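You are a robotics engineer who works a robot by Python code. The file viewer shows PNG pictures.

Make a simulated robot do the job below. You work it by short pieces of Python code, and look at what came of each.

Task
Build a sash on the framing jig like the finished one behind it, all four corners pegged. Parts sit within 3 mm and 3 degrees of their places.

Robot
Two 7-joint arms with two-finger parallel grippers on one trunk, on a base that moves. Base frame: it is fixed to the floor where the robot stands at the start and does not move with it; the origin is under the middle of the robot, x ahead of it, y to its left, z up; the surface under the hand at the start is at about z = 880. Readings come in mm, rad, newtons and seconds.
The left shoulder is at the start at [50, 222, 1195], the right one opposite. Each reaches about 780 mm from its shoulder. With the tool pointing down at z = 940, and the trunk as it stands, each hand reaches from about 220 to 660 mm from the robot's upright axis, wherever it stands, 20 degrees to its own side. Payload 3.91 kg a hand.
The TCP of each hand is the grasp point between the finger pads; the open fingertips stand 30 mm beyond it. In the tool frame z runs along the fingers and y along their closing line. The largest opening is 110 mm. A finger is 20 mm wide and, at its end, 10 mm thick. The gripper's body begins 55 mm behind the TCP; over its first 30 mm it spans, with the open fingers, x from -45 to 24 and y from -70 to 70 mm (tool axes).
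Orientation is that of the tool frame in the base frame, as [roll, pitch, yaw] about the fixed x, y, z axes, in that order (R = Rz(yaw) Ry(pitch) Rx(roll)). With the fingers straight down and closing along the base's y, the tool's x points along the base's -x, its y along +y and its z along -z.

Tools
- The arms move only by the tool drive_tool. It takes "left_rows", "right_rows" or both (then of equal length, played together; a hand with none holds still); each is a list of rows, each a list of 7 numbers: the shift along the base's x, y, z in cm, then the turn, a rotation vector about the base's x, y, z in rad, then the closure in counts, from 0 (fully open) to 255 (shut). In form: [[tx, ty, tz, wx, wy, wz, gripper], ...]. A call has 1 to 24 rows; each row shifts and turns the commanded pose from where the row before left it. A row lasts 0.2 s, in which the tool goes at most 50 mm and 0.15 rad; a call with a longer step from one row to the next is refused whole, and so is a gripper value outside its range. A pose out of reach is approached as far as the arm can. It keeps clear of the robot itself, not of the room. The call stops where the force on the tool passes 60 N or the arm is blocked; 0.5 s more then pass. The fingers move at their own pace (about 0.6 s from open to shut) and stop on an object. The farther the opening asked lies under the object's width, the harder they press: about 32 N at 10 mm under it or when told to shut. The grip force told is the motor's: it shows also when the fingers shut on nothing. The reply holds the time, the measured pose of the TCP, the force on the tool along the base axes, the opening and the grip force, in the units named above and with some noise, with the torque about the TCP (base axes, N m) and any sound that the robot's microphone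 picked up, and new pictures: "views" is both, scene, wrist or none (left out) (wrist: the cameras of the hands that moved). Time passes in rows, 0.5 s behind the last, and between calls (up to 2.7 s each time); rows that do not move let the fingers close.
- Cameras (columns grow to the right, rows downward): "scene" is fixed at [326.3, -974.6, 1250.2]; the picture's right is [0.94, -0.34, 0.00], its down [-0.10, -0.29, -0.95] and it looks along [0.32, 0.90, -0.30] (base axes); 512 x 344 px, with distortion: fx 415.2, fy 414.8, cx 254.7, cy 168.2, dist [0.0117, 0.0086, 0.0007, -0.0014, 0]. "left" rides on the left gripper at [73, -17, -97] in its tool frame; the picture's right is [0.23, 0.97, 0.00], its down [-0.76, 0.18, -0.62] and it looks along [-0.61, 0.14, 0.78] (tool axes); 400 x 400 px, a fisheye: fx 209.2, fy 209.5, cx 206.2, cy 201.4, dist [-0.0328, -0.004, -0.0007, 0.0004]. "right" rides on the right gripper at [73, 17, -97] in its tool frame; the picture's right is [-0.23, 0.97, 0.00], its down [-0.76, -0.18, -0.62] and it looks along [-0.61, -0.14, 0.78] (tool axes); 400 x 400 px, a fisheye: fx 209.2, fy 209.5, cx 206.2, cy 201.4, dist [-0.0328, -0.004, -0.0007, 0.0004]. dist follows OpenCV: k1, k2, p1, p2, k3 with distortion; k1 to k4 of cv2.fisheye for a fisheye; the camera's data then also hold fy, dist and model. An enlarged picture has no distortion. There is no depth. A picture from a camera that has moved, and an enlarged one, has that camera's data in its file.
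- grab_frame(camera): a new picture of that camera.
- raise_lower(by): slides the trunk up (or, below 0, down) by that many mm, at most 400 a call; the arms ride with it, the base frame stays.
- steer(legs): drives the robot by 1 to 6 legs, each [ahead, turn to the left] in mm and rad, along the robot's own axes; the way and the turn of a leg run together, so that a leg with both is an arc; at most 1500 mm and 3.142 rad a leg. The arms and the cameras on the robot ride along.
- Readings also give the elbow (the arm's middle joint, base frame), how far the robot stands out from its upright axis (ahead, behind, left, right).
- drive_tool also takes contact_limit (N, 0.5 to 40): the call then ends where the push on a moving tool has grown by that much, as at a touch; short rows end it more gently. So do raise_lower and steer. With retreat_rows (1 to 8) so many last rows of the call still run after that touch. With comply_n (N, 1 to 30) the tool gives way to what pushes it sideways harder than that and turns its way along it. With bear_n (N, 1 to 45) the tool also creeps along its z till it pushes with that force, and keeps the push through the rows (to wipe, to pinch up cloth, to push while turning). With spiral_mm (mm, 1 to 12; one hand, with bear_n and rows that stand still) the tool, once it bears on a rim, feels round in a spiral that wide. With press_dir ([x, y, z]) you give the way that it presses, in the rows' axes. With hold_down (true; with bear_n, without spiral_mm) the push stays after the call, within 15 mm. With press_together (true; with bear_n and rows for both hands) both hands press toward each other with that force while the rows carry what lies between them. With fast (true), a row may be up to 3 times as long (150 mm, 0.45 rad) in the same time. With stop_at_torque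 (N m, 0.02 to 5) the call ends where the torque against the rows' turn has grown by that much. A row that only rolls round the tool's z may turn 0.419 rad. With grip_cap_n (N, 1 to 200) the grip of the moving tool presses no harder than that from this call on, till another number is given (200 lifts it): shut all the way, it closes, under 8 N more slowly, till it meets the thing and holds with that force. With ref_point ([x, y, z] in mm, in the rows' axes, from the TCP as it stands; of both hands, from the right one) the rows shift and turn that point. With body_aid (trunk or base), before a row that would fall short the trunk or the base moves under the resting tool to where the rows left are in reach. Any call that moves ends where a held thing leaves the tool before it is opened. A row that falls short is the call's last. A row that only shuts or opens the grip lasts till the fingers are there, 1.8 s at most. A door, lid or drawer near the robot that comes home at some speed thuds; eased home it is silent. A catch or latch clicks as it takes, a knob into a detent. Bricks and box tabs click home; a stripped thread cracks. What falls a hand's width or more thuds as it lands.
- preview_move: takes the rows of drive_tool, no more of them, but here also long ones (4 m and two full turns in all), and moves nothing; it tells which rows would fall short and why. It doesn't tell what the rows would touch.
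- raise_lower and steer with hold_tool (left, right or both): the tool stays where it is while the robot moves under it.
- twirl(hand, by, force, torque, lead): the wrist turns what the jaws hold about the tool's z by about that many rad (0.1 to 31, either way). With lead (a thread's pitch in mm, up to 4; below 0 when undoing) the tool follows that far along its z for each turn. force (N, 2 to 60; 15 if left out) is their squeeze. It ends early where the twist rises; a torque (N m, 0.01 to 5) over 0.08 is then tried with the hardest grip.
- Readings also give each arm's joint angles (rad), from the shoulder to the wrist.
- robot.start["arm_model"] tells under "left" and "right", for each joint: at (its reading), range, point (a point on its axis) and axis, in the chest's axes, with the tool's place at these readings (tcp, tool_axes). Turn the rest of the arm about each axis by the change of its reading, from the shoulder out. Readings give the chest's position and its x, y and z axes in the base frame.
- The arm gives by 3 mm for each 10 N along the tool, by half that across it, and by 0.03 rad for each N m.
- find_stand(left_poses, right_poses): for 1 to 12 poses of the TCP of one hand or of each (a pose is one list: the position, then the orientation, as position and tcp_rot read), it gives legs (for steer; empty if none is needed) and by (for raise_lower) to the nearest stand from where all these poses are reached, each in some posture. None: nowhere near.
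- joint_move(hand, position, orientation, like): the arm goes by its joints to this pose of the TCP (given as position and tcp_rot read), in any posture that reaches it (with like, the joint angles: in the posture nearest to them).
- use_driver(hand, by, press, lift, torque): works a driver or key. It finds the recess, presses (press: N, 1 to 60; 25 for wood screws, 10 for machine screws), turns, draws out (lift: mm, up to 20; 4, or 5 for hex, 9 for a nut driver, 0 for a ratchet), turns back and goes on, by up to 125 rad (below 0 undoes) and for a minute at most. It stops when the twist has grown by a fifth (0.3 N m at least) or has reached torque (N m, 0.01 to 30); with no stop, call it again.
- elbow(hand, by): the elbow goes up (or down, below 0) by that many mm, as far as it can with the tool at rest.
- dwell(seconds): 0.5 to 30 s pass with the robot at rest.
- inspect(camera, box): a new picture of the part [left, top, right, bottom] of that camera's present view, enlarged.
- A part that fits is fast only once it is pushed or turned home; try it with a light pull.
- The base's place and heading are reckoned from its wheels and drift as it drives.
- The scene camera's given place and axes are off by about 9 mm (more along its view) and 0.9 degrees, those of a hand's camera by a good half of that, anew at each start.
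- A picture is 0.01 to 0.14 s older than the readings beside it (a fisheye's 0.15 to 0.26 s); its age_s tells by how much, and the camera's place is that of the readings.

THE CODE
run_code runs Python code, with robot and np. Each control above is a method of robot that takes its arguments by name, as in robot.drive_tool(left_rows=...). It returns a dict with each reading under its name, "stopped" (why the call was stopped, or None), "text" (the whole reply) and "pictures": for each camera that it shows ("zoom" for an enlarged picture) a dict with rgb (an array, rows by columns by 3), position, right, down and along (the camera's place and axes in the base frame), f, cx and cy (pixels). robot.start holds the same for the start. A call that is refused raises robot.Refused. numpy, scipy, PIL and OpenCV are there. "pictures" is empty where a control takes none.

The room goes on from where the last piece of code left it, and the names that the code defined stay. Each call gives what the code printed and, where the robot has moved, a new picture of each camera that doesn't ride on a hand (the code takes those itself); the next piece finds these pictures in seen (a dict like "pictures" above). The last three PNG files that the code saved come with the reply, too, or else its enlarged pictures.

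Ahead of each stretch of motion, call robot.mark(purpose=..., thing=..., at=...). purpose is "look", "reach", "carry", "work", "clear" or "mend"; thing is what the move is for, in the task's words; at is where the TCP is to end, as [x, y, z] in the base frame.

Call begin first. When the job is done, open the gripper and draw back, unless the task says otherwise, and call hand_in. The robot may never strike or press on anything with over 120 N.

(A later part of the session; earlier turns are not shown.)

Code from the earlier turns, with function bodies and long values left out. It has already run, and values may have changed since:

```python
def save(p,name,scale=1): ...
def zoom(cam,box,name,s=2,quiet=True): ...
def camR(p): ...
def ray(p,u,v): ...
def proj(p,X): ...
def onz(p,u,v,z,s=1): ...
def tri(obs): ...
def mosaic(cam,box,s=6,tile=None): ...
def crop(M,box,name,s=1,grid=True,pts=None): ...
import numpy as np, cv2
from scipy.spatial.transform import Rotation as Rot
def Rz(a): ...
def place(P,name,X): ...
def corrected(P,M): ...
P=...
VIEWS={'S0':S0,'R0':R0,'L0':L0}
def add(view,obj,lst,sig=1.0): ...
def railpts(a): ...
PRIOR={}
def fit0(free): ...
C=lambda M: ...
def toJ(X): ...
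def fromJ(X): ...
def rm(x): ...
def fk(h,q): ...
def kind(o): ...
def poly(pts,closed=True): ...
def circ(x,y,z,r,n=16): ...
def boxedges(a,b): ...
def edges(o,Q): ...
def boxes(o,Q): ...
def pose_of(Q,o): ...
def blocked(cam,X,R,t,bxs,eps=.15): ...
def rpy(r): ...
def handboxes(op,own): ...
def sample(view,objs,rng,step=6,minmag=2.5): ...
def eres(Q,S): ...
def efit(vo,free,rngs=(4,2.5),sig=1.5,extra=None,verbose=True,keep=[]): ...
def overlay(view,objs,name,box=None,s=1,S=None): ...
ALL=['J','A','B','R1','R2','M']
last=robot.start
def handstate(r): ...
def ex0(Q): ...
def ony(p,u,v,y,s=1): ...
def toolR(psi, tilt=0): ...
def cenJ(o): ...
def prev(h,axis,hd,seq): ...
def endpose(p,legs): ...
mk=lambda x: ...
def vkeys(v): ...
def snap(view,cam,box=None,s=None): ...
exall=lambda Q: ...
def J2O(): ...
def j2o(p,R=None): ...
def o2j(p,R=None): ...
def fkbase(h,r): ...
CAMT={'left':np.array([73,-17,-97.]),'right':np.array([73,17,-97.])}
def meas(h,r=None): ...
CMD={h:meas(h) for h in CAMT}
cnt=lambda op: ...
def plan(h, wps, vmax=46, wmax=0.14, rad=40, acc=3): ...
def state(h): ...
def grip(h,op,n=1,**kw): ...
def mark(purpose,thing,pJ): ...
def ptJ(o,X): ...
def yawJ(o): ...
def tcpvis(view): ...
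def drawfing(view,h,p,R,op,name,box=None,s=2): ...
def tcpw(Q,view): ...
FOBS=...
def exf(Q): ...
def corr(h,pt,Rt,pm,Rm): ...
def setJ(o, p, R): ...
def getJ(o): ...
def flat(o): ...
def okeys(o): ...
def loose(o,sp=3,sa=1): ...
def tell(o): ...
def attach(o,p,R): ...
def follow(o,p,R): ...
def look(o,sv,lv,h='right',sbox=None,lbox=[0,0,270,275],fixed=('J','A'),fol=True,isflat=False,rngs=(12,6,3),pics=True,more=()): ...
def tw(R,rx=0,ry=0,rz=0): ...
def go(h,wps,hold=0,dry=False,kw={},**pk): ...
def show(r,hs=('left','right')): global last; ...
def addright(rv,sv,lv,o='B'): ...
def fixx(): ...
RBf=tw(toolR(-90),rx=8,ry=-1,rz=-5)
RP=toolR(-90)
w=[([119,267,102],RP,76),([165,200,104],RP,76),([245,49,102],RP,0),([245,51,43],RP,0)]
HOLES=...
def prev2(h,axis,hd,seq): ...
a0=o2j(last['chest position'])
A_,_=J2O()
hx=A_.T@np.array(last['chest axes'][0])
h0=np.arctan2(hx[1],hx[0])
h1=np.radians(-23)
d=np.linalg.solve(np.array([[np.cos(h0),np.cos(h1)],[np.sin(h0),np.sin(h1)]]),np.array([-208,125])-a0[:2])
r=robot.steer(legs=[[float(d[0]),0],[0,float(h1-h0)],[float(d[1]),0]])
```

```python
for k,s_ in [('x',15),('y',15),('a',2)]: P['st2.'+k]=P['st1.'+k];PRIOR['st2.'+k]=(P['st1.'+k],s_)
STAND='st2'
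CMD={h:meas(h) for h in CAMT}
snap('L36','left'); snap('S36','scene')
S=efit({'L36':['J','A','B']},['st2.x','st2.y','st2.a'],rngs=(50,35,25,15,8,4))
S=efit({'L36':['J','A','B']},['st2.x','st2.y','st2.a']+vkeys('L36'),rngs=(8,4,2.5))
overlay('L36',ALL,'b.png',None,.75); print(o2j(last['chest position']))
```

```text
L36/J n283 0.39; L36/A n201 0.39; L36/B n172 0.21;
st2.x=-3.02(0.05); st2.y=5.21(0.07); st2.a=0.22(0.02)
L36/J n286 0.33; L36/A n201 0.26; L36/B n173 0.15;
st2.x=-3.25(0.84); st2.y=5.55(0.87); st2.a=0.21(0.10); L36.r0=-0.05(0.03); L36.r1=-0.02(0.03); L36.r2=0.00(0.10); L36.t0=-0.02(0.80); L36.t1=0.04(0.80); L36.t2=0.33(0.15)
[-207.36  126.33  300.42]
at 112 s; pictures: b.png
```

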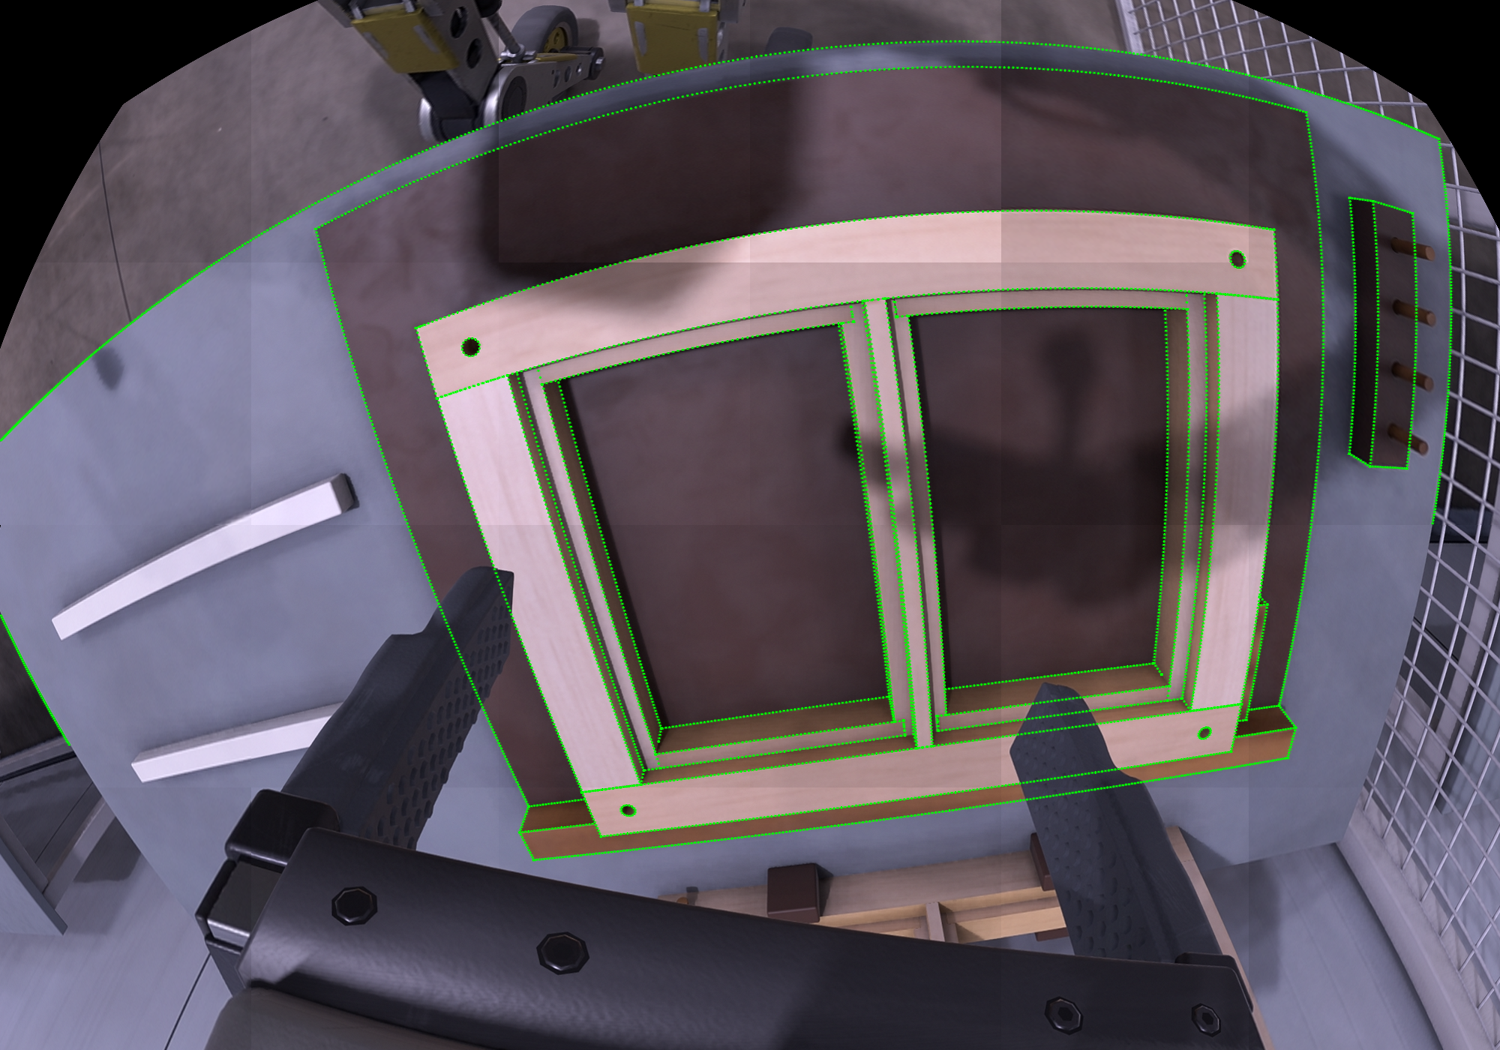

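```python
_place0=place; _edges0=edges
def place(Q,name,X): return _place0(Q,name.split('@')[0],X)
PANG={}
P.update(pr=5.0,pl=56.,pc=.6,pt=1.,ptr=4.4)
for k,s_ in [('pr',.3),('pl',3),('pc',.3),('pt',2),('ptr',.7)]: PRIOR[k]=(P[k],s_)
def edges(o,Q):
    if '@' not in o: return _edges0(o,Q)
    a,z0,z1,top,tip=PANG[o]; r=Q['pr']; E=[]
    for s in (1,-1):
        c,n=np.cos(a+s*np.pi/2),np.sin(a+s*np.pi/2)
        for z in np.arange(z0,z1,-1.5): E.append(((r*c,r*n,z+.5),(r*c,r*n,z-.5)))
    def arc(rr,z,a0):
        for b in a0+np.radians(np.linspace(-60,60,13)):
            c,n=np.cos(b),np.sin(b); E.append(((rr*c+.3*n,rr*n-.3*c,z),(rr*c-.3*n,rr*n+.3*c,z)))
    if top: arc(r-Q['pc']*.4,-Q['pc']*.4,a+np.pi)
    if tip: arc(Q['ptr'],-Q['pl'],a)
    return np.array(E,float)
def pegobj(k,view,z0=-2,z1=-34,top=True,tip=False):
    R,t=pose_of(P,k); d=R.T@(corrected(P,VIEWS[view])['position']-t); o=k+'@'+view; PANG[o]=(np.arctan2(d[1],d[0]),z0,z1,top,tip); return o
def tellpeg(k):
    p,R=getJ(k); print(' ',k,'top',p,'tip',p-R[:,2]*P['pl'],'lean mrad',R[:2,2]*1e3)
for i in range(4):
    k='K%d'%(i+1); setJ(k,np.array([82.4+45*i,660.5,49.7]),np.eye(3)); loose(k,2,1.5)
    vo={v:[pegobj(k,v)] for v in ['S3','L1v','R1v','L36']}
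    efit(vo,[q for q in okeys(k) if q[-2:]!='.a']+['pr'],rngs=(5,3)); tellpeg(k)
RK=toolR(135)
k4=getJ('K4')[0]
w=[(k4+[-10,-40,140],RK,40),(k4+[0,0,50],RK,32)]
if go('left',w,dry=True):
    mark('reach','peg',k4+[0,0,6]); go('left',w)
    snap('L37','left',[40,0,380,270],s=4)
    efit({'L37':['J','R1']},vkeys('L37'),rngs=(25,12,6,3)); p,R=tcpvis('L37'); print(p,Rot.from_matrix(R@RK.T).as_rotvec()*1e3)
    overlay('L37',['J','R1']+[pegobj('K%d'%i,'L37') for i in (1,2,3,4)],'b.png',None,.9)
```

```text
S3/K1@S3 n57 0.40; L1v/K1@L1v n55 0.26; R1v/K1@R1v n57 0.52; L36/K1@L36 n7 0.14;
K1.x=519.92(0.18); K1.y=546.69(0.22); K1.z=942.05(0.36); K1.rx=0.32(0.69); K1.ry=0.25(0.51); pr=4.92(0.08)
  K1 top [ 82.31 660.62  49.97] tip [ 82.07 660.92  -6.03] lean mrad [ 4.32 -5.5 ]
S3/K2@S3 n47 0.41; L1v/K2@L1v n54 0.19; R1v/K2@R1v n57 0.47; L36/K2@L36 n57 0.38;
K2.x=564.64(0.18); K2.y=541.80(0.25); K2.z=941.56(0.41); K2.rx=-0.13(0.78); K2.ry=0.09(0.50); pr=5.00(0.07)
  K2 top [127.3  660.63  49.49] tip [127.22 660.51  -6.51] lean mrad [1.51 2.23]
S3/K3@S3 n57 0.31; L1v/K3@L1v n56 0.38; R1v/K3@R1v n57 0.12; L36/K3@L36 n57 0.36;
K3.x=609.62(0.19); K3.y=537.09(0.29); K3.z=941.62(0.37); K3.rx=-0.34(0.77); K3.ry=0.19(0.50); pr=4.97(0.07)
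  K3 top [172.53 660.86  49.54] tip [172.35 660.53  -6.46] lean mrad [3.24 5.91]
S3/K4@S3 n57 0.53; L1v/K4@L1v n56 0.32; L36/K4@L36 n57 0.30;
K4.x=654.46(0.24); K4.y=532.17(0.31); K4.z=941.64(0.40); K4.rx=-0.17(0.80); K4.ry=0.17(0.65); pr=4.94(0.09)
  K4 top [217.64 660.87  49.56] tip [217.48 660.7   -6.44] lean mrad [2.92 2.95]
24 rows: every row is in reach
t 117.0 chest z 1191.7 []
  left J pos [215.53 664.38  98.46] -cmd [-2.11  3.51 -1.09] rot err mrad [4.08 6.62 0.39] F [ 0.32 -0.16  0.6 ] M [-0.01 -0.02  0.02] op 31.8 0.0 q [0.709, 2.07, -1.267, 1.492, -1.126, 1.152, -0.99] elbow J [-42.13 592.13 396.72]
L37/J n89 0.26; L37/R1 n83 0.27;
L37.r0=-0.24(0.06); L37.r1=-0.01(0.07); L37.r2=-0.05(0.04); L37.t0=0.46(0.28); L37.t1=-3.73(0.26); L37.t2=3.17(0.16)
[216.27 660.89 101.24] [-0.49  5.8   0.52]
at 117 s; pictures: scene, b.png
```

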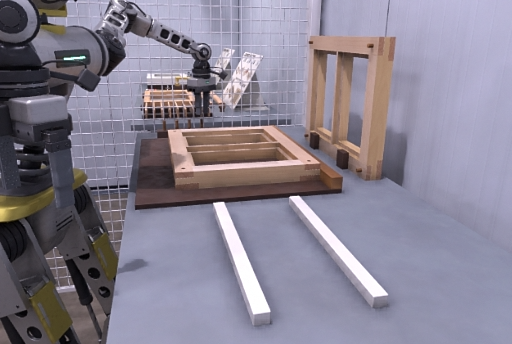

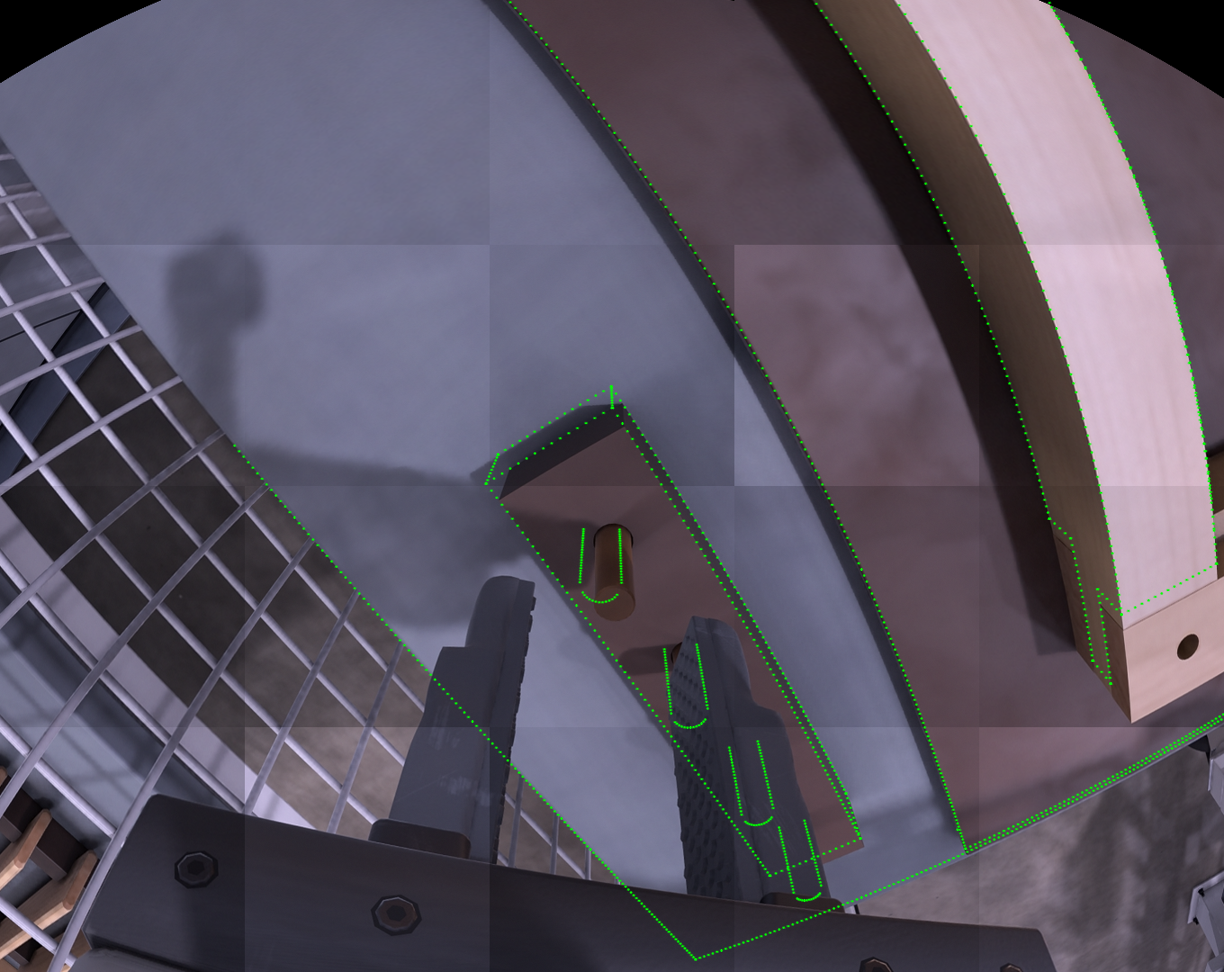

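```python
def loosev(v,t=4,r=.3,init=None):
    for k in vkeys(v): PRIOR[k]=(0,r if '.r' in k else t)
    if init is not None:
        for i in range(3): P[v+'.t%d'%i]=init[i]; PRIOR[v+'.t%d'%i]=(init[i],t)
loosev('L37'); P['L37.t0']=6.5
efit({'L37':['J','R1','B',pegobj('K4','L37')]},vkeys('L37'),rngs=(12,6,3)); p,R=tcpvis('L37'); print(p,Rot.from_matrix(R@RK.T).as_rotvec()*1e3)
overlay('L37',['J','R1','B',pegobj('K4','L37')],'b.png',[450,400,1000,950],2)
snap('S37','scene',[165,85,245,139]); drawfing('S37','left',p,R,31.8+2,'a.png',[140,100,320,280],5)
drawfing('L37','left',p,R,31.8+2,'c.png',[500,560,880,820],3)
```

```text
L37/J n100 0.28; L37/R1 n99 0.20; L37/B n62 0.37; L37/K4@L37 n57 0.43;
L37.r0=-0.26(0.06); L37.r1=0.01(0.07); L37.r2=-0.10(0.03); L37.t0=6.57(0.24); L37.t1=-4.43(0.26); L37.t2=3.21(0.16)
[222.43 660.9  101.29] [-0.82  6.12 -0.29]
at 117 s; pictures: b.png, a.png, c.png
```

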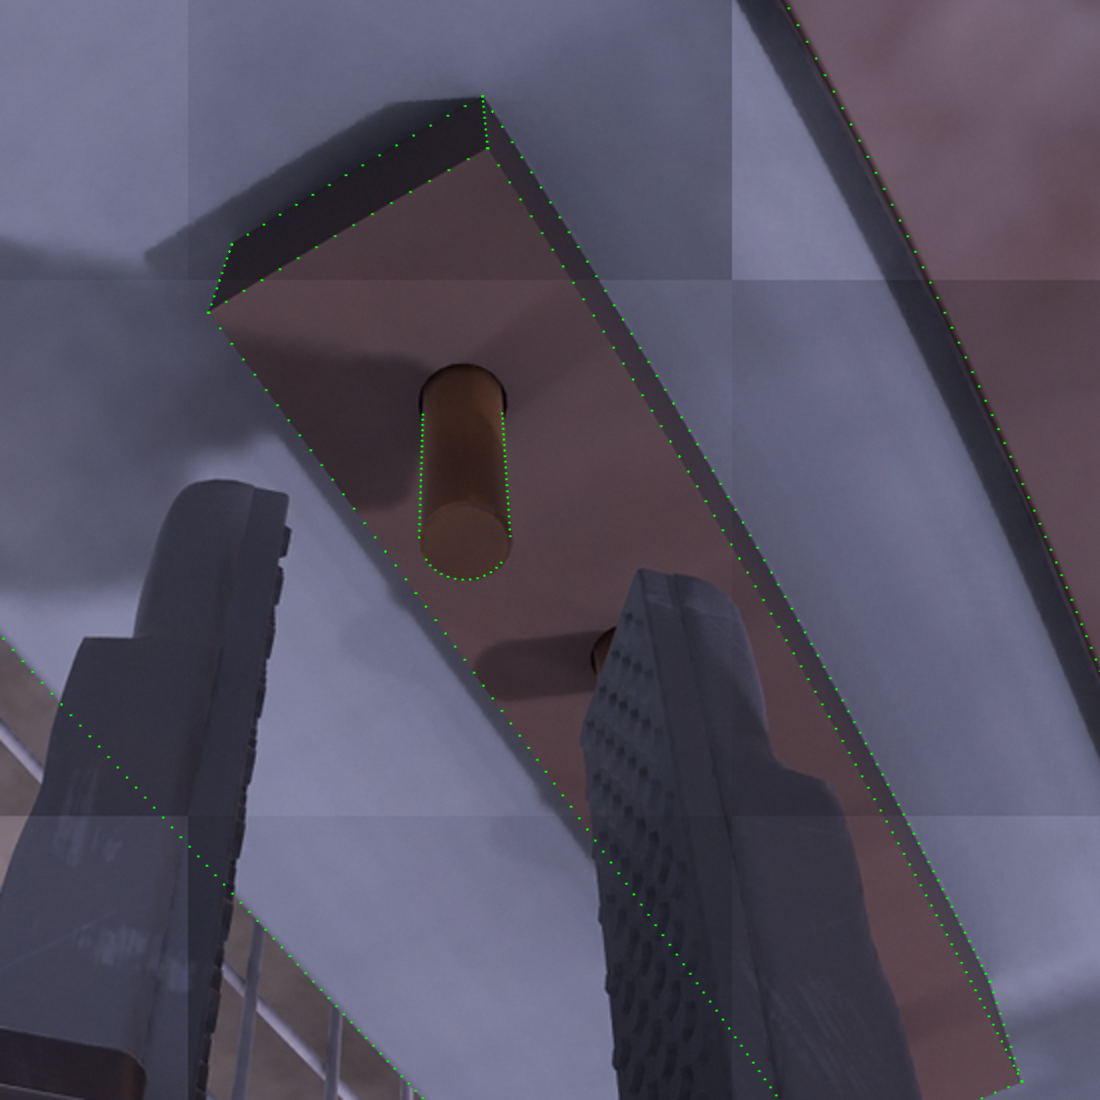

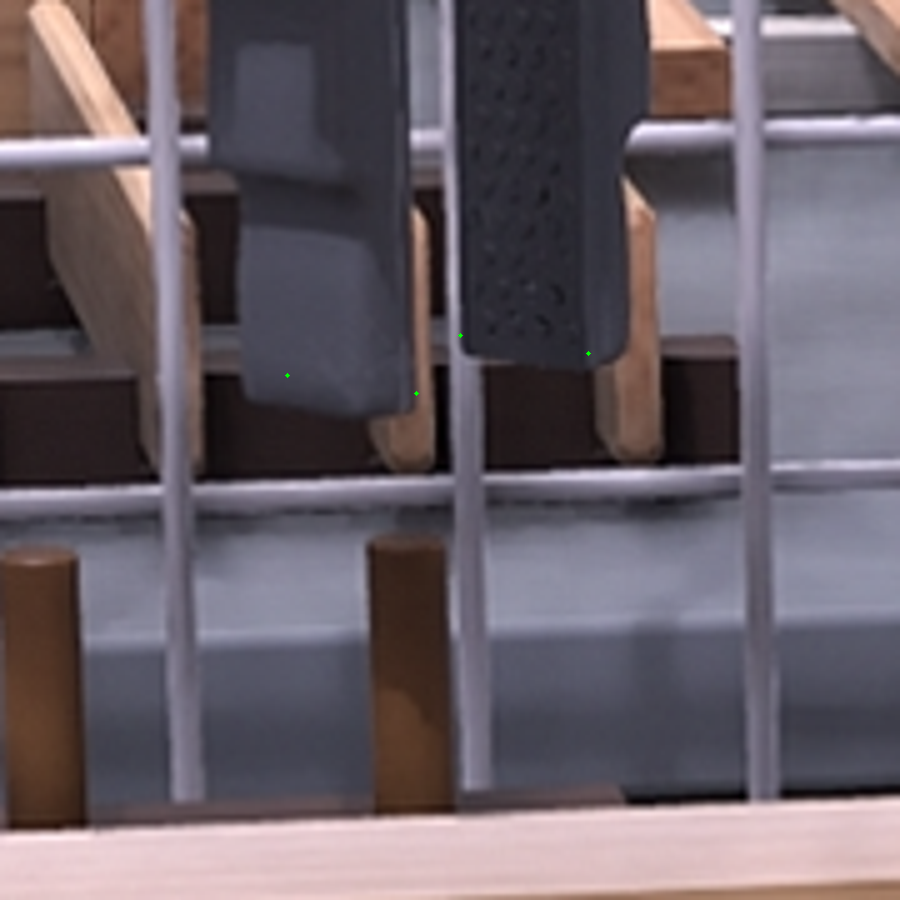

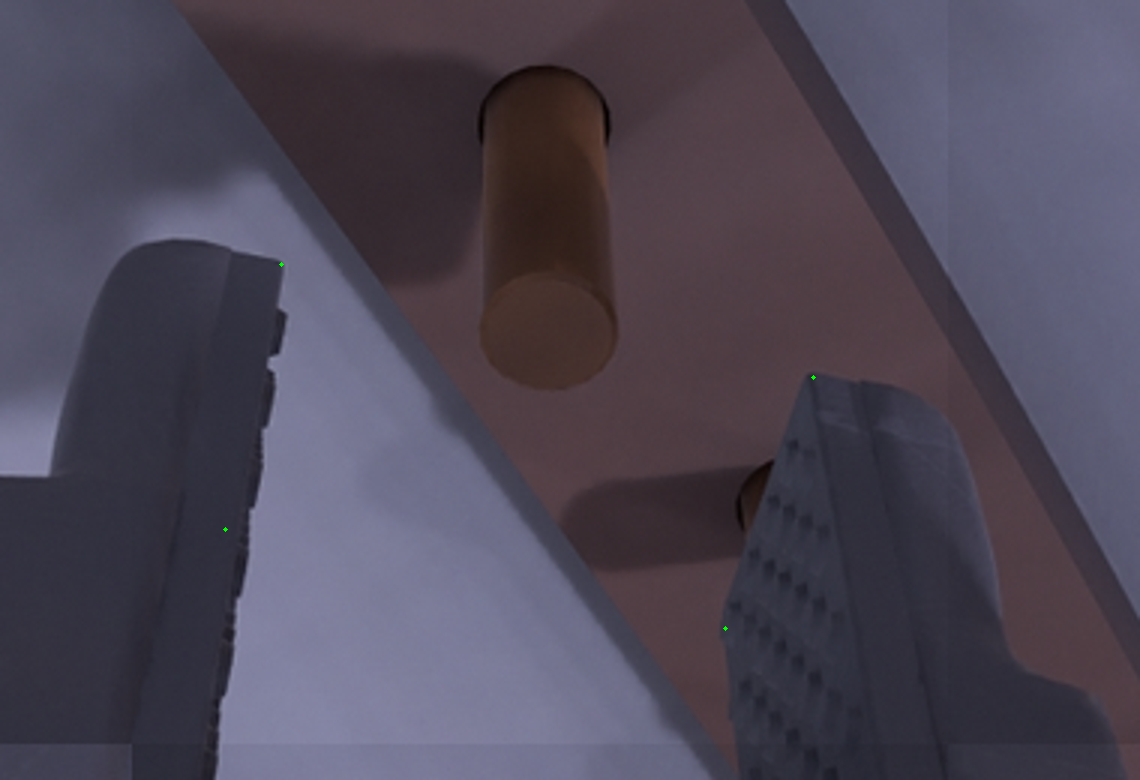

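```python
FOBS=[FOBS[0],('L37','L37',31.8,[((1,-1),(594,646.7)),((1,1),(770,684)),((-1,1),(740,770.4))],1.5),('L37','S37',31.8,[((1,1),(222,182)),((-1,-1),(232.2,170.6)),((1,-1),(256.6,173.4))],.4)]
FOBS[0]=FOBS[0][:4]+(5,)
loosev('L36');loosev('L0')
for k in ['left.t0','left.t1','left.t2']: PRIOR[k]=(P[k],3)
efit({'L37':['J','R1','B',pegobj('K4','L37')],'L36':['J','A','B']},vkeys('L37')+vkeys('L36')+vkeys('left'),rngs=(4,3),extra=exf); print(exf(P))
p,R=tcpvis('L37'); print('vis',p,Rot.from_matrix(R@RK.T).as_rotvec()*1e3); state('left')
```

```text
L37/J n100 0.35; L37/R1 n99 0.25; L37/B n62 0.37; L37/K4@L37 n57 0.52; L36/J n285 0.34; L36/A n201 0.28; L36/B n173 0.17;
L37.r0=-0.14(0.16); L37.r1=0.07(0.16); L37.r2=-0.16(0.15); L37.t0=6.34(0.41); L37.t1=-4.24(0.46); L37.t2=1.26(0.26); L36.r0=-0.21(0.16); L36.r1=-0.01(0.16); L36.r2=-0.03(0.15); L36.t0=0.77(0.47); L36.t1=0.30(0.52); L36.t2=-1.25(0.31); left.r0=0.01(0.16); left.r1=-0.07(0.16); left.r2=-0.35(0.14); left.t0=-0.40(0.44); left.t1=-1.56(0.44); left.t2=-14.54(0.23)
[ 0.87 -0.07  0.71 -0.   -1.14 -0.68 -0.88 -0.39 -0.49  0.08 -0.5   0.02  0.37 -3.27 -0.36 -0.89 -1.86 -1.38 -0.12  0.29]
vis [222.1  661.32  99.49] [ 1.05  7.35 -1.42]
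  left J pos [215.53 664.39  98.47] -cmd [-2.11  3.52 -1.09] rot err mrad [4.15 6.64 0.22] F [ 0.32 -0.16  0.6 ] M [-0.01 -0.02  0.02] op 31.8 0.0 q [0.709, 2.07, -1.267, 1.492, -1.126, 1.152, -0.99] elbow J [-42.13 592.13 396.72]
at 117 s; pictures: none, as the robot has not moved
```

```python
LASTV='L37'
def lview(v,objs,init=None,box=[40,0,380,270],rngs=(20,12,6,3),t=3):
    global LASTV
    init=[P[(init or LASTV)+'.t%d'%i] for i in range(3)]
    snap(v,'left',box,s=4); loosev(v,t,.25,init); LASTV=v
    ob=[o if o in ALL else pegobj(o,v) for o in objs]
    S=efit({v:ob},vkeys(v),rngs=rngs,verbose=False); print(' '.join('%s n%d %.2f;'%(q['o'],len(r),np.median(np.abs(r))) for q,r in zip(S,eres(P,S))),np.array([P[k] for k in vkeys(v)]))
    p,R=tcpvis(v); print('  vis',p,Rot.from_matrix(R@RK.T).as_rotvec()*1e3); return p,R,ob
pc,Rc=corr('left',k4+[0,0,6],tw(RK,ry=1.5),p,R)
go('left',[(pc+[0,0,26],Rc,None),(pc,Rc,24)],vmax=22,rad=8)
p,R,ob=lview('L38',['J','R1','K4']); print(p-k4)
overlay('L38',ob,'b.png',None,.8)
```

```text
t 118.3 chest z 1191.7 []
  left J pos [211.56 661.82  55.4 ] -cmd [-1.62  1.4  -0.23] rot err mrad [ 3.15  5.3  -2.41] F [-0.07 -0.31 -0.4 ] M [0.02 0.   0.  ] op 25.2 0.1 q [0.707, 2.021, -1.374, 1.503, -1.129, 1.023, -0.984] elbow J [-29.48 593.27 386.22]
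J n67 0.37; R1 n59 0.22; K4@L38 n57 0.74; [-0.16 -0.   -0.1   5.08 -3.05  0.59]
  vis [217.1  659.84  56.43] [-0.44 -1.07 -2.19]
[-0.54 -1.03  6.87]
at 118 s; pictures: scene, b.png
```

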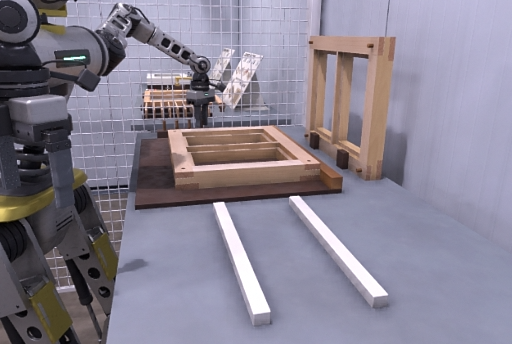

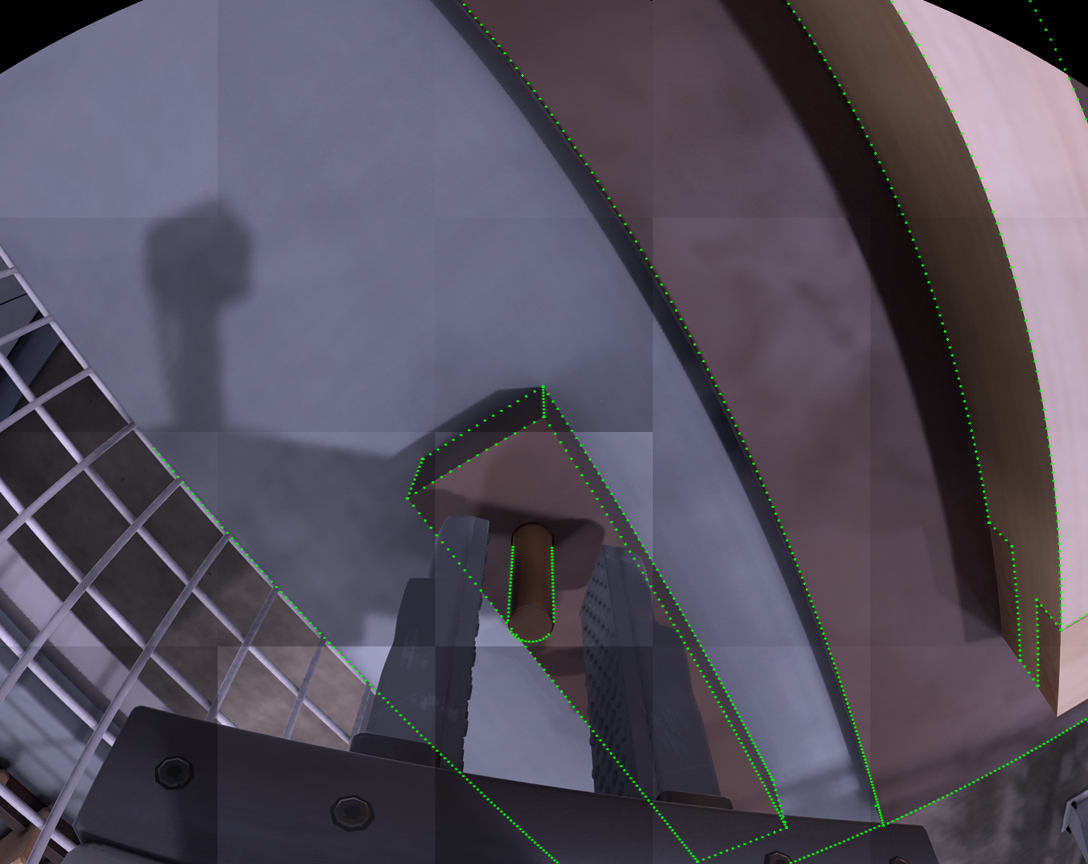

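```python
pc,Rc=corr('left',k4+[0,0,6],R,p,R)
go('left',[(pc,Rc,18)],vmax=5,acc=1)
r=grip('left',0)
attach('K4',k4+[0,0,6],R); OFF=pc-(k4+[0,0,6]); print('cmd offset',OFF)
H=HOLES['FL']
w=[(pc+[0,0,78],Rc,None),(H+OFF+[0,0,92],Rc,None),(H+OFF+[0,0,78],Rc,None)]
if 6<r['left_opening']<11 and go('left',w,dry=True,rad=15):
    mark('carry','peg',H+[0,0,62]); go('left',w,vmax=40,acc=4,rad=15)
    p,R,ob=lview('L39',['J','R1','A'])
    follow('K4',p,R); tellpeg('K4'); snap('S39','scene',[230,90,310,144])
    overlay('L39',ob+[pegobj('K4','L39',z1=-54,tip=True)],'b.png',None,.8); crop(VIEWS['S39'],[150,90,310,250],'a.png',5); crop(VIEWS['L39'],[560,480,800,830],'c.png',3)
```

```text
t 119.0 chest z 1191.7 []
  left J pos [211.41 661.94  54.71] -cmd [-2.31  0.5  -0.04] rot err mrad [ 2.89  5.96 -2.3 ] F [ 0.52  0.76 -0.7 ] M [ 0.02  0.   -0.01] op 18.1 0.0 q [0.707, 2.019, -1.375, 1.499, -1.129, 1.021, -0.988] elbow J [-31.53 592.73 386.02]
t 119.6 chest z 1191.7 []
  left J pos [211.41 661.89  54.81] -cmd [-2.31  0.45  0.06] rot err mrad [ 2.77  6.02 -2.43] F [-0.49  0.18  0.08] M [-0.01  0.02 -0.05] op 8.6 32.0 q [0.707, 2.019, -1.375, 1.499, -1.129, 1.023, -0.988] elbow J [-31.53 592.73 386.02]
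cmd offset [-3.92  0.58 -0.8 ]
10 rows: every row is in reach
t 122.5 chest z 1193.1 []
  left J pos [423.23 505.02 120.53] -cmd [-3.07  1.11 -0.68] rot err mrad [ 5.21  1.96 -0.92] F [-0.23  0.28  0.  ] M [ 0.01 -0.02 -0.02] op 8.5 32.1 q [0.979, 1.115, -0.482, 0.99, -2.103, 1.857, -0.724] elbow J [144.1  503.97 235.92]
J n51 0.71; R1 n71 0.09; A n76 0.16; [ 0.09 -0.07 -0.11  6.4  -2.71  0.18]
  vis [430.19 503.26 120.46] [ 5.32 -5.58 -1.36]
  K4 top [430.22 503.3  114.46] tip [430.31 503.46  58.46] lean mrad [-1.61 -2.8 ]
at 122 s; pictures: scene, b.png, a.png, c.png
```

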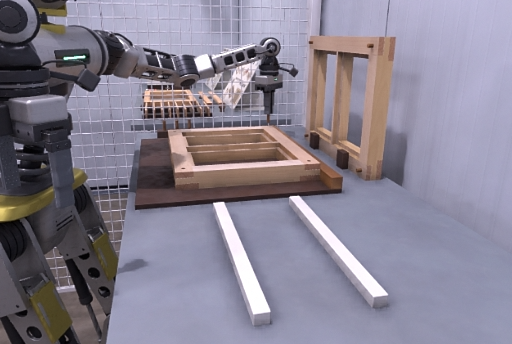

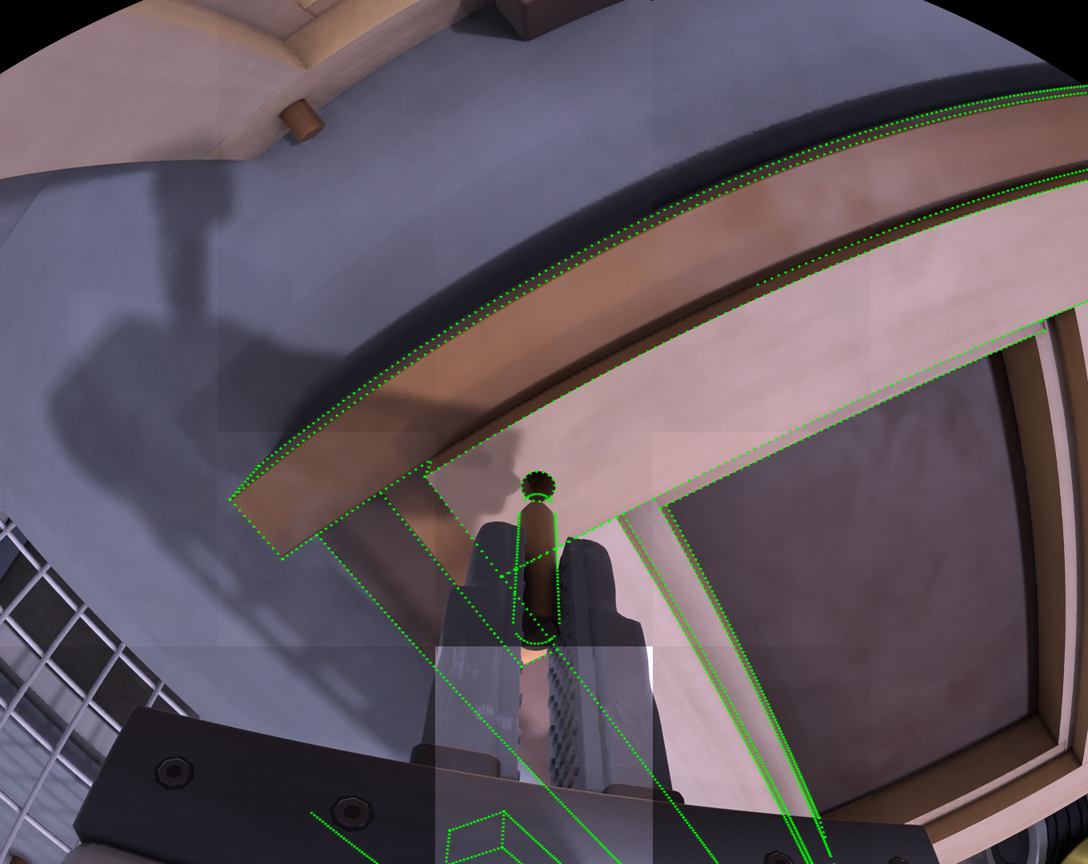

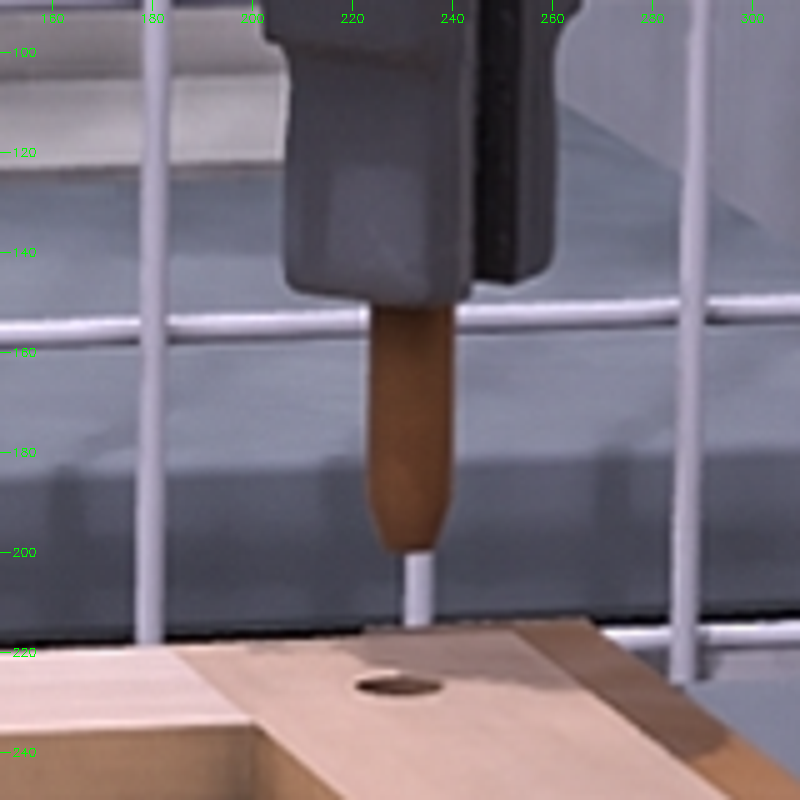

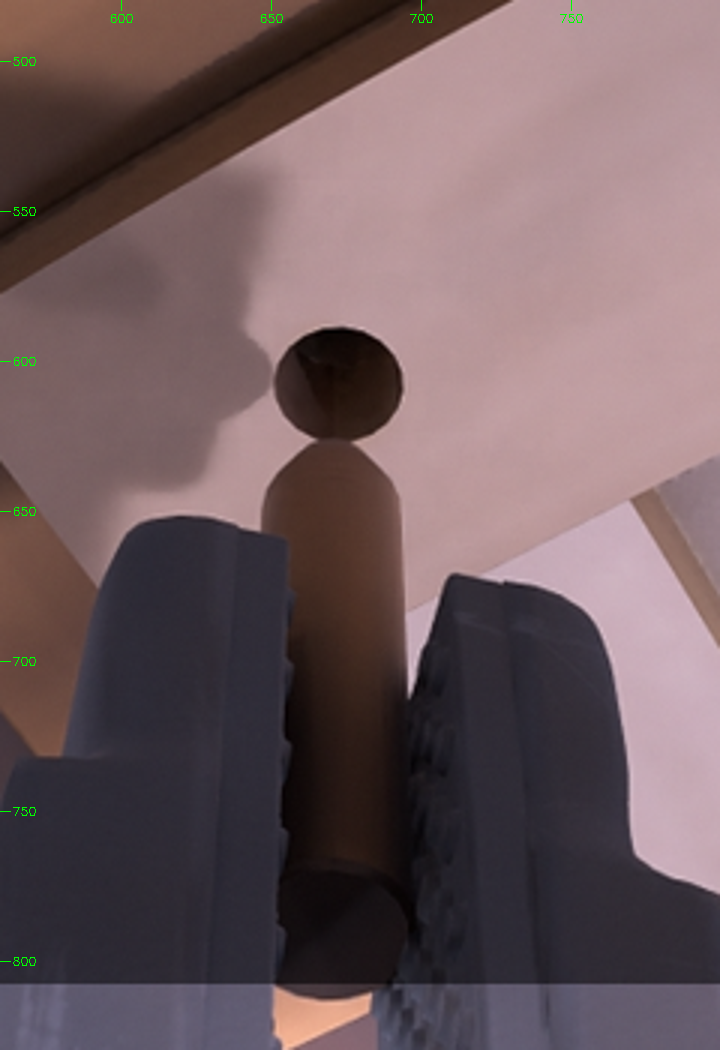

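```python
P['ptr']=2.9;PRIOR['ptr']=(2.9,.3)
def pegfit(k,lv,sv,ex=[]):
    loose(k,1.5,1); hs=[VIEWS[v].pop('hands') for v in (lv,sv)]
    vo={lv:[pegobj(k,lv,z0=-36,z1=-47,top=True,tip=True)],sv:[pegobj(k,sv,z0=-29,z1=-47,top=False,tip=True)]}
    efit(vo,[q for q in okeys(k) if q[-2:]!='.a']+ex,rngs=(12,6,3),sig=.7); tellpeg(k)
    for v,h in zip((lv,sv),hs): VIEWS[v]['hands']=h
    return vo
vo=pegfit('K4','L39','S39',['pl','ptr']); print(H)
overlay('L39',vo['L39']+['A'],'a.png',[560,480,800,830],2.5); overlay('S39',vo['S39']+['A'],'b.png',[150,90,310,250],5)
```

```text
L39/K4@L39 n34 0.18; S39/K4@S39 n37 0.10;
K4.x=848.73(0.27); K4.y=352.37(0.23); K4.z=1009.07(0.39); K4.rx=0.10(0.29); K4.ry=-0.32(0.41); pl=56.78(0.40); ptr=2.83(0.14)
  K4 top [430.38 503.35 116.99] tip [430.69 503.45  60.21] lean mrad [-5.5  -1.83]
[430.21 503.34  44.01]
at 122 s; pictures: a.png, b.png
```

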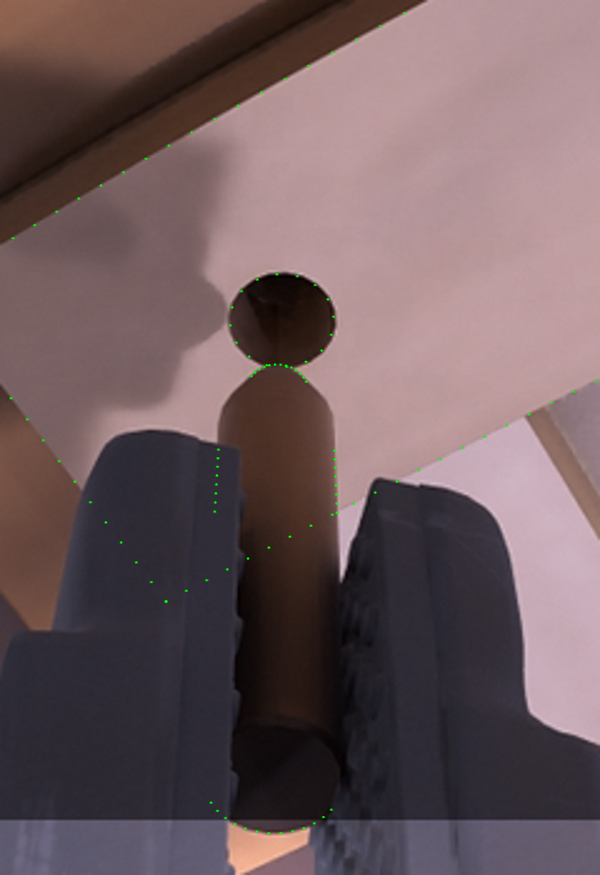

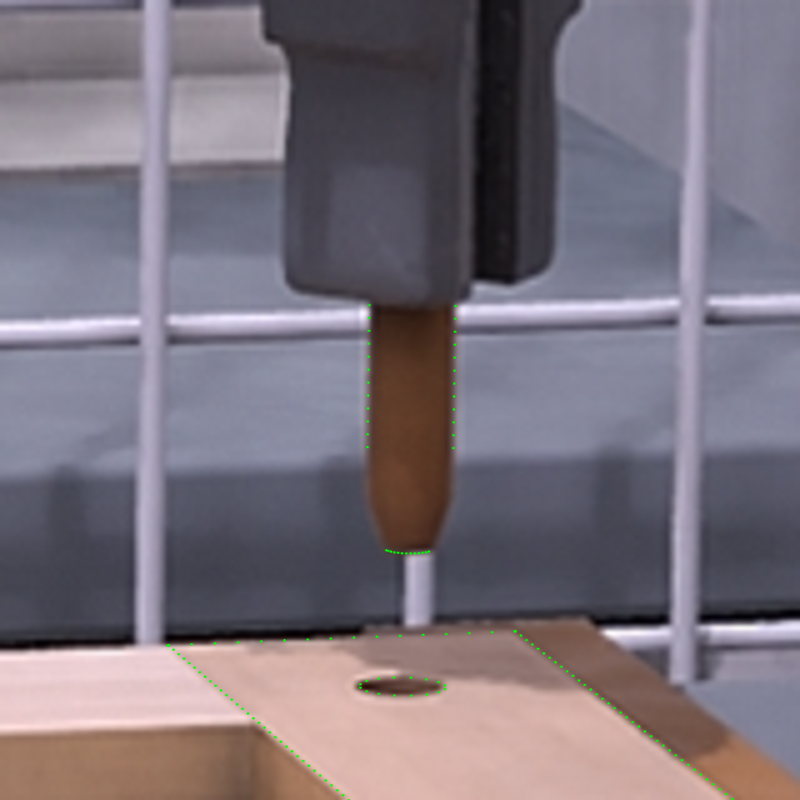

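```python
def insert(k,H,p,R):
    top,Rp=getJ(k); ax=Rp[:,2]; rv=np.cross(ax,[0,0,1])*.7; dR=Rot.from_rotvec(rv).as_matrix()
    tip=p+dR@(top-ax*P['pl']-p); d=H-tip; pc,Rc=o2j(*CMD['left'])
    mark('work','peg',[H[0],H[1],77])
    return go('left',[(pc+[d[0],d[1],d[2]+4],dR@Rc,None),(pc+[d[0],d[1],77-p[2]],dR@Rc,None)],vmax=5,acc=1,rad=.5,hold=1,kw=dict(contact_limit=16))
r=insert('K4',H+[-.15,0,0],p,R)
snap('S40','scene',[230,90,310,144]); crop(VIEWS['S40'],[150,90,310,250],'a.png',4)
p,R,ob=lview('L40',['J','R1','A']); crop(VIEWS['L40'],[560,480,800,830],'c.png',2)
```

```text
t 124.7 chest z 1193.1 []
  left J pos [422.37 505.67  77.1 ] -cmd [-3.53  1.78 -0.66] rot err mrad [ 5.12 -0.58 -0.69] F [-0.13 -0.62  0.3 ] M [-0.03 -0.02  0.01] op 8.6 32.5 q [0.871, 1.112, -0.48, 0.983, -2.068, 1.754, -0.717] elbow J [137.6  507.16 225.32]
J n47 1.15; R1 n37 0.16; A n46 0.15; [ 0.03 -0.04 -0.11  7.   -3.5   1.57]
  vis [430.26 503.53  78.55] [ 2.87 -3.99 -0.86]
at 125 s; pictures: scene, a.png, c.png
```

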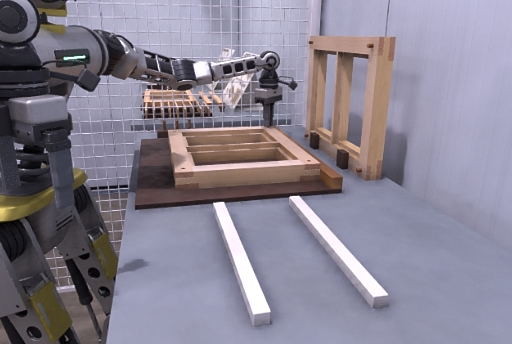

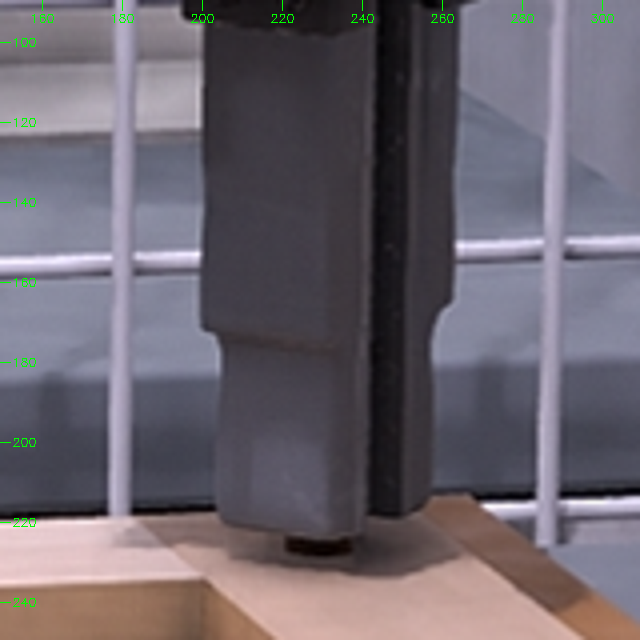

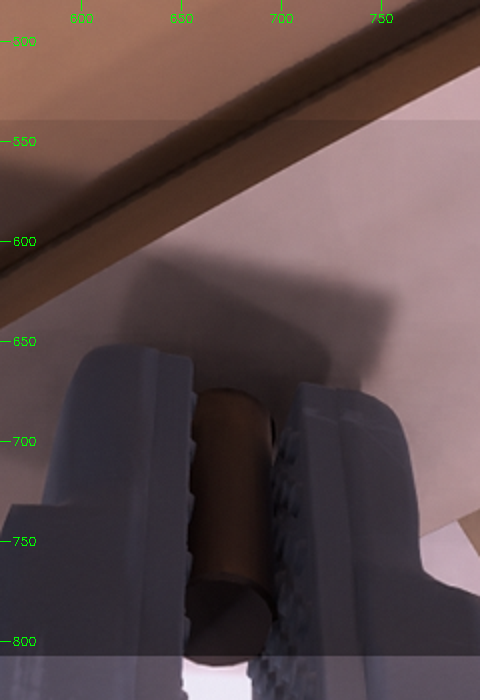

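```python
r=grip('left',24,n=2)
p,R,ob=lview('L41',['J','R1','A']); crop(VIEWS['L41'],[560,560,800,860],'c.png',3)
snap('S41','scene',[230,90,310,144]); crop(VIEWS['S41'],[150,90,310,250],'a.png',4)
for z in (57,65,75): print(z,proj(corrected(P,VIEWS['L41']),fromJ([H[0],H[1],z])))
```

```text
t 125.5 chest z 1193.1 []
  left J pos [422.41 505.66  76.99] -cmd [-3.5   1.78 -0.76] rot err mrad [ 6.03 -1.22 -0.7 ] F [-0.36 -0.17 -0.2 ] M [-0.01 -0.02  0.01] op 24.6 0.2 q [0.871, 1.112, -0.48, 0.984, -2.068, 1.754, -0.717] elbow J [138.12 505.2  223.32]
J n45 0.85; R1 n15 0.90; A n55 0.21; [-0.05 -0.16 -0.06  6.5  -3.27  0.82]
  vis [429.91 503.5   77.55] [ 2.26 -6.02 -0.07]
57 [[670.17 734.75]]
65 [[669.9  759.83]]
75 [[669.52 794.51]]
at 126 s; pictures: scene, c.png, a.png
```

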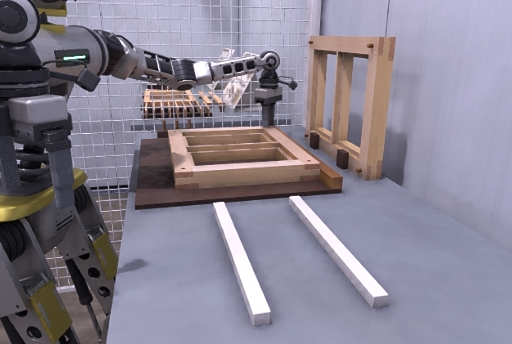

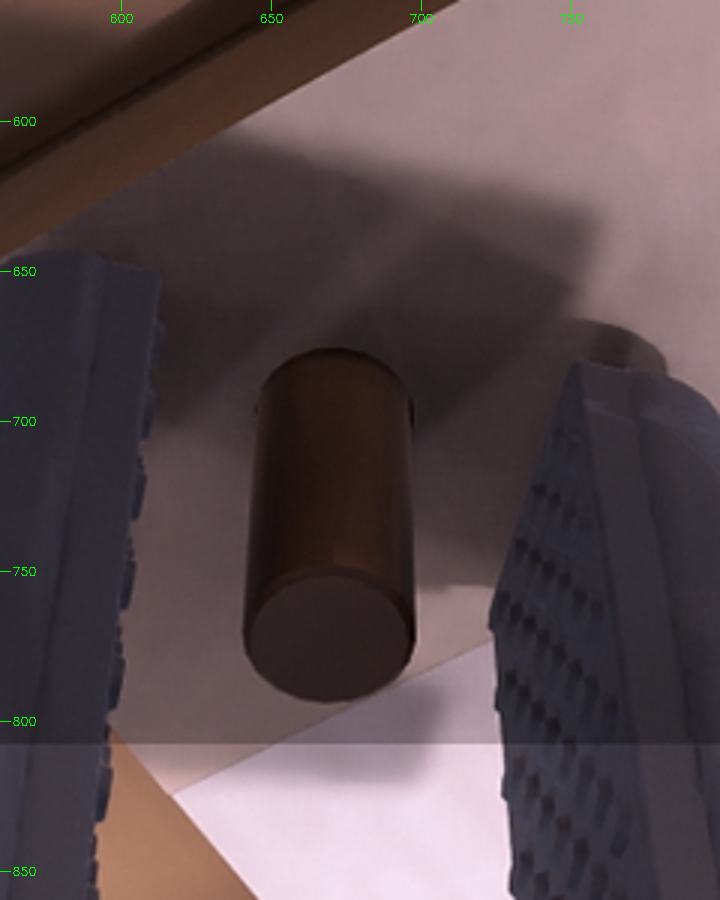

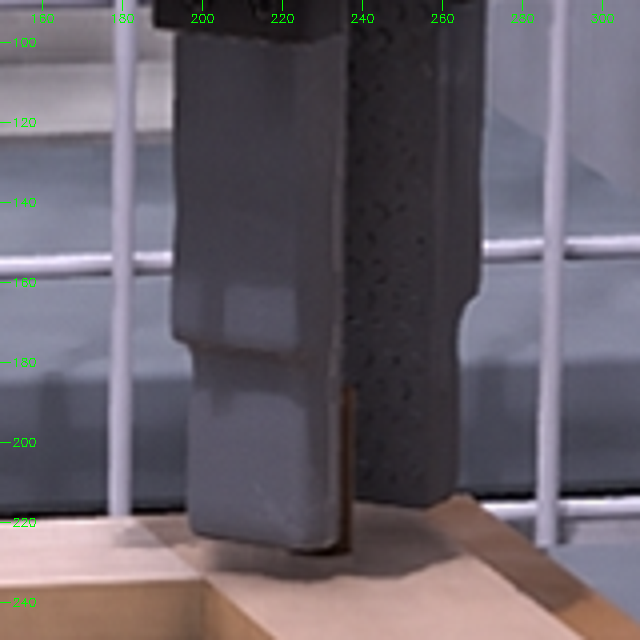

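```python
pc,Rc=o2j(*CMD['left']); base=pc-[0,0,77.6]
go('left',[(base+[0,0,104],Rc,22)],vmax=20,acc=2)
grip('left',0)
r=go('left',[(base+[0,0,90],Rc,None)],vmax=4,acc=1,hold=2,kw=dict(contact_limit=35))
snap('S42','scene',[230,90,310,144]); crop(VIEWS['S42'],[150,120,310,250],'a.png',5)
for z in (44,56,57,60,65,69): print(z,proj(corrected(P,VIEWS['S42']),fromJ([H[0],H[1],z])))
```

```text
t 126.6 chest z 1193.1 []
  left J pos [422.88 505.17 105.54] -cmd [-3.03  1.29  1.39] rot err mrad [ 6.27 -1.37 -0.75] F [ 0.12  0.72 -0.4 ] M [ 0.   -0.02  0.06] op 21.6 0.0 q [0.939, 1.121, -0.489, 0.991, -2.079, 1.817, -0.717] elbow J [138.9  504.59 234.82]
t 127.1 chest z 1193.1 []
  left J pos [422.93 505.18 105.64] -cmd [-2.98  1.3   1.49] rot err mrad [ 6.26 -1.38 -0.8 ] F [ 0.11 -0.03 -0.24] M [-0.02 -0.01 -0.01] op 0.0 25.5 q [0.939, 1.121, -0.489, 0.991, -2.079, 1.817, -0.717] elbow J [138.9  504.59 234.82]
t 128.5 chest z 1195.0 []
  left J pos [423.58 505.54  94.97] -cmd [-2.32  1.66  4.82] rot err mrad [ 5.18 -6.16  0.57] F [-0.21 -0.51  7.06] M [-0.01  0.02  0.01] op 0.0 25.2 q [0.911, 1.119, -0.489, 0.99, -2.07, 1.787, -0.716] elbow J [136.54 504.12 231.02]
44 [[230.03 226.84]]
56 [[230.42 206.43]]
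57 [[230.45 204.72]]
60 [[230.55 199.6 ]]
65 [[230.71 191.05]]
69 [[230.84 184.2 ]]
at 129 s; pictures: scene, a.png
```

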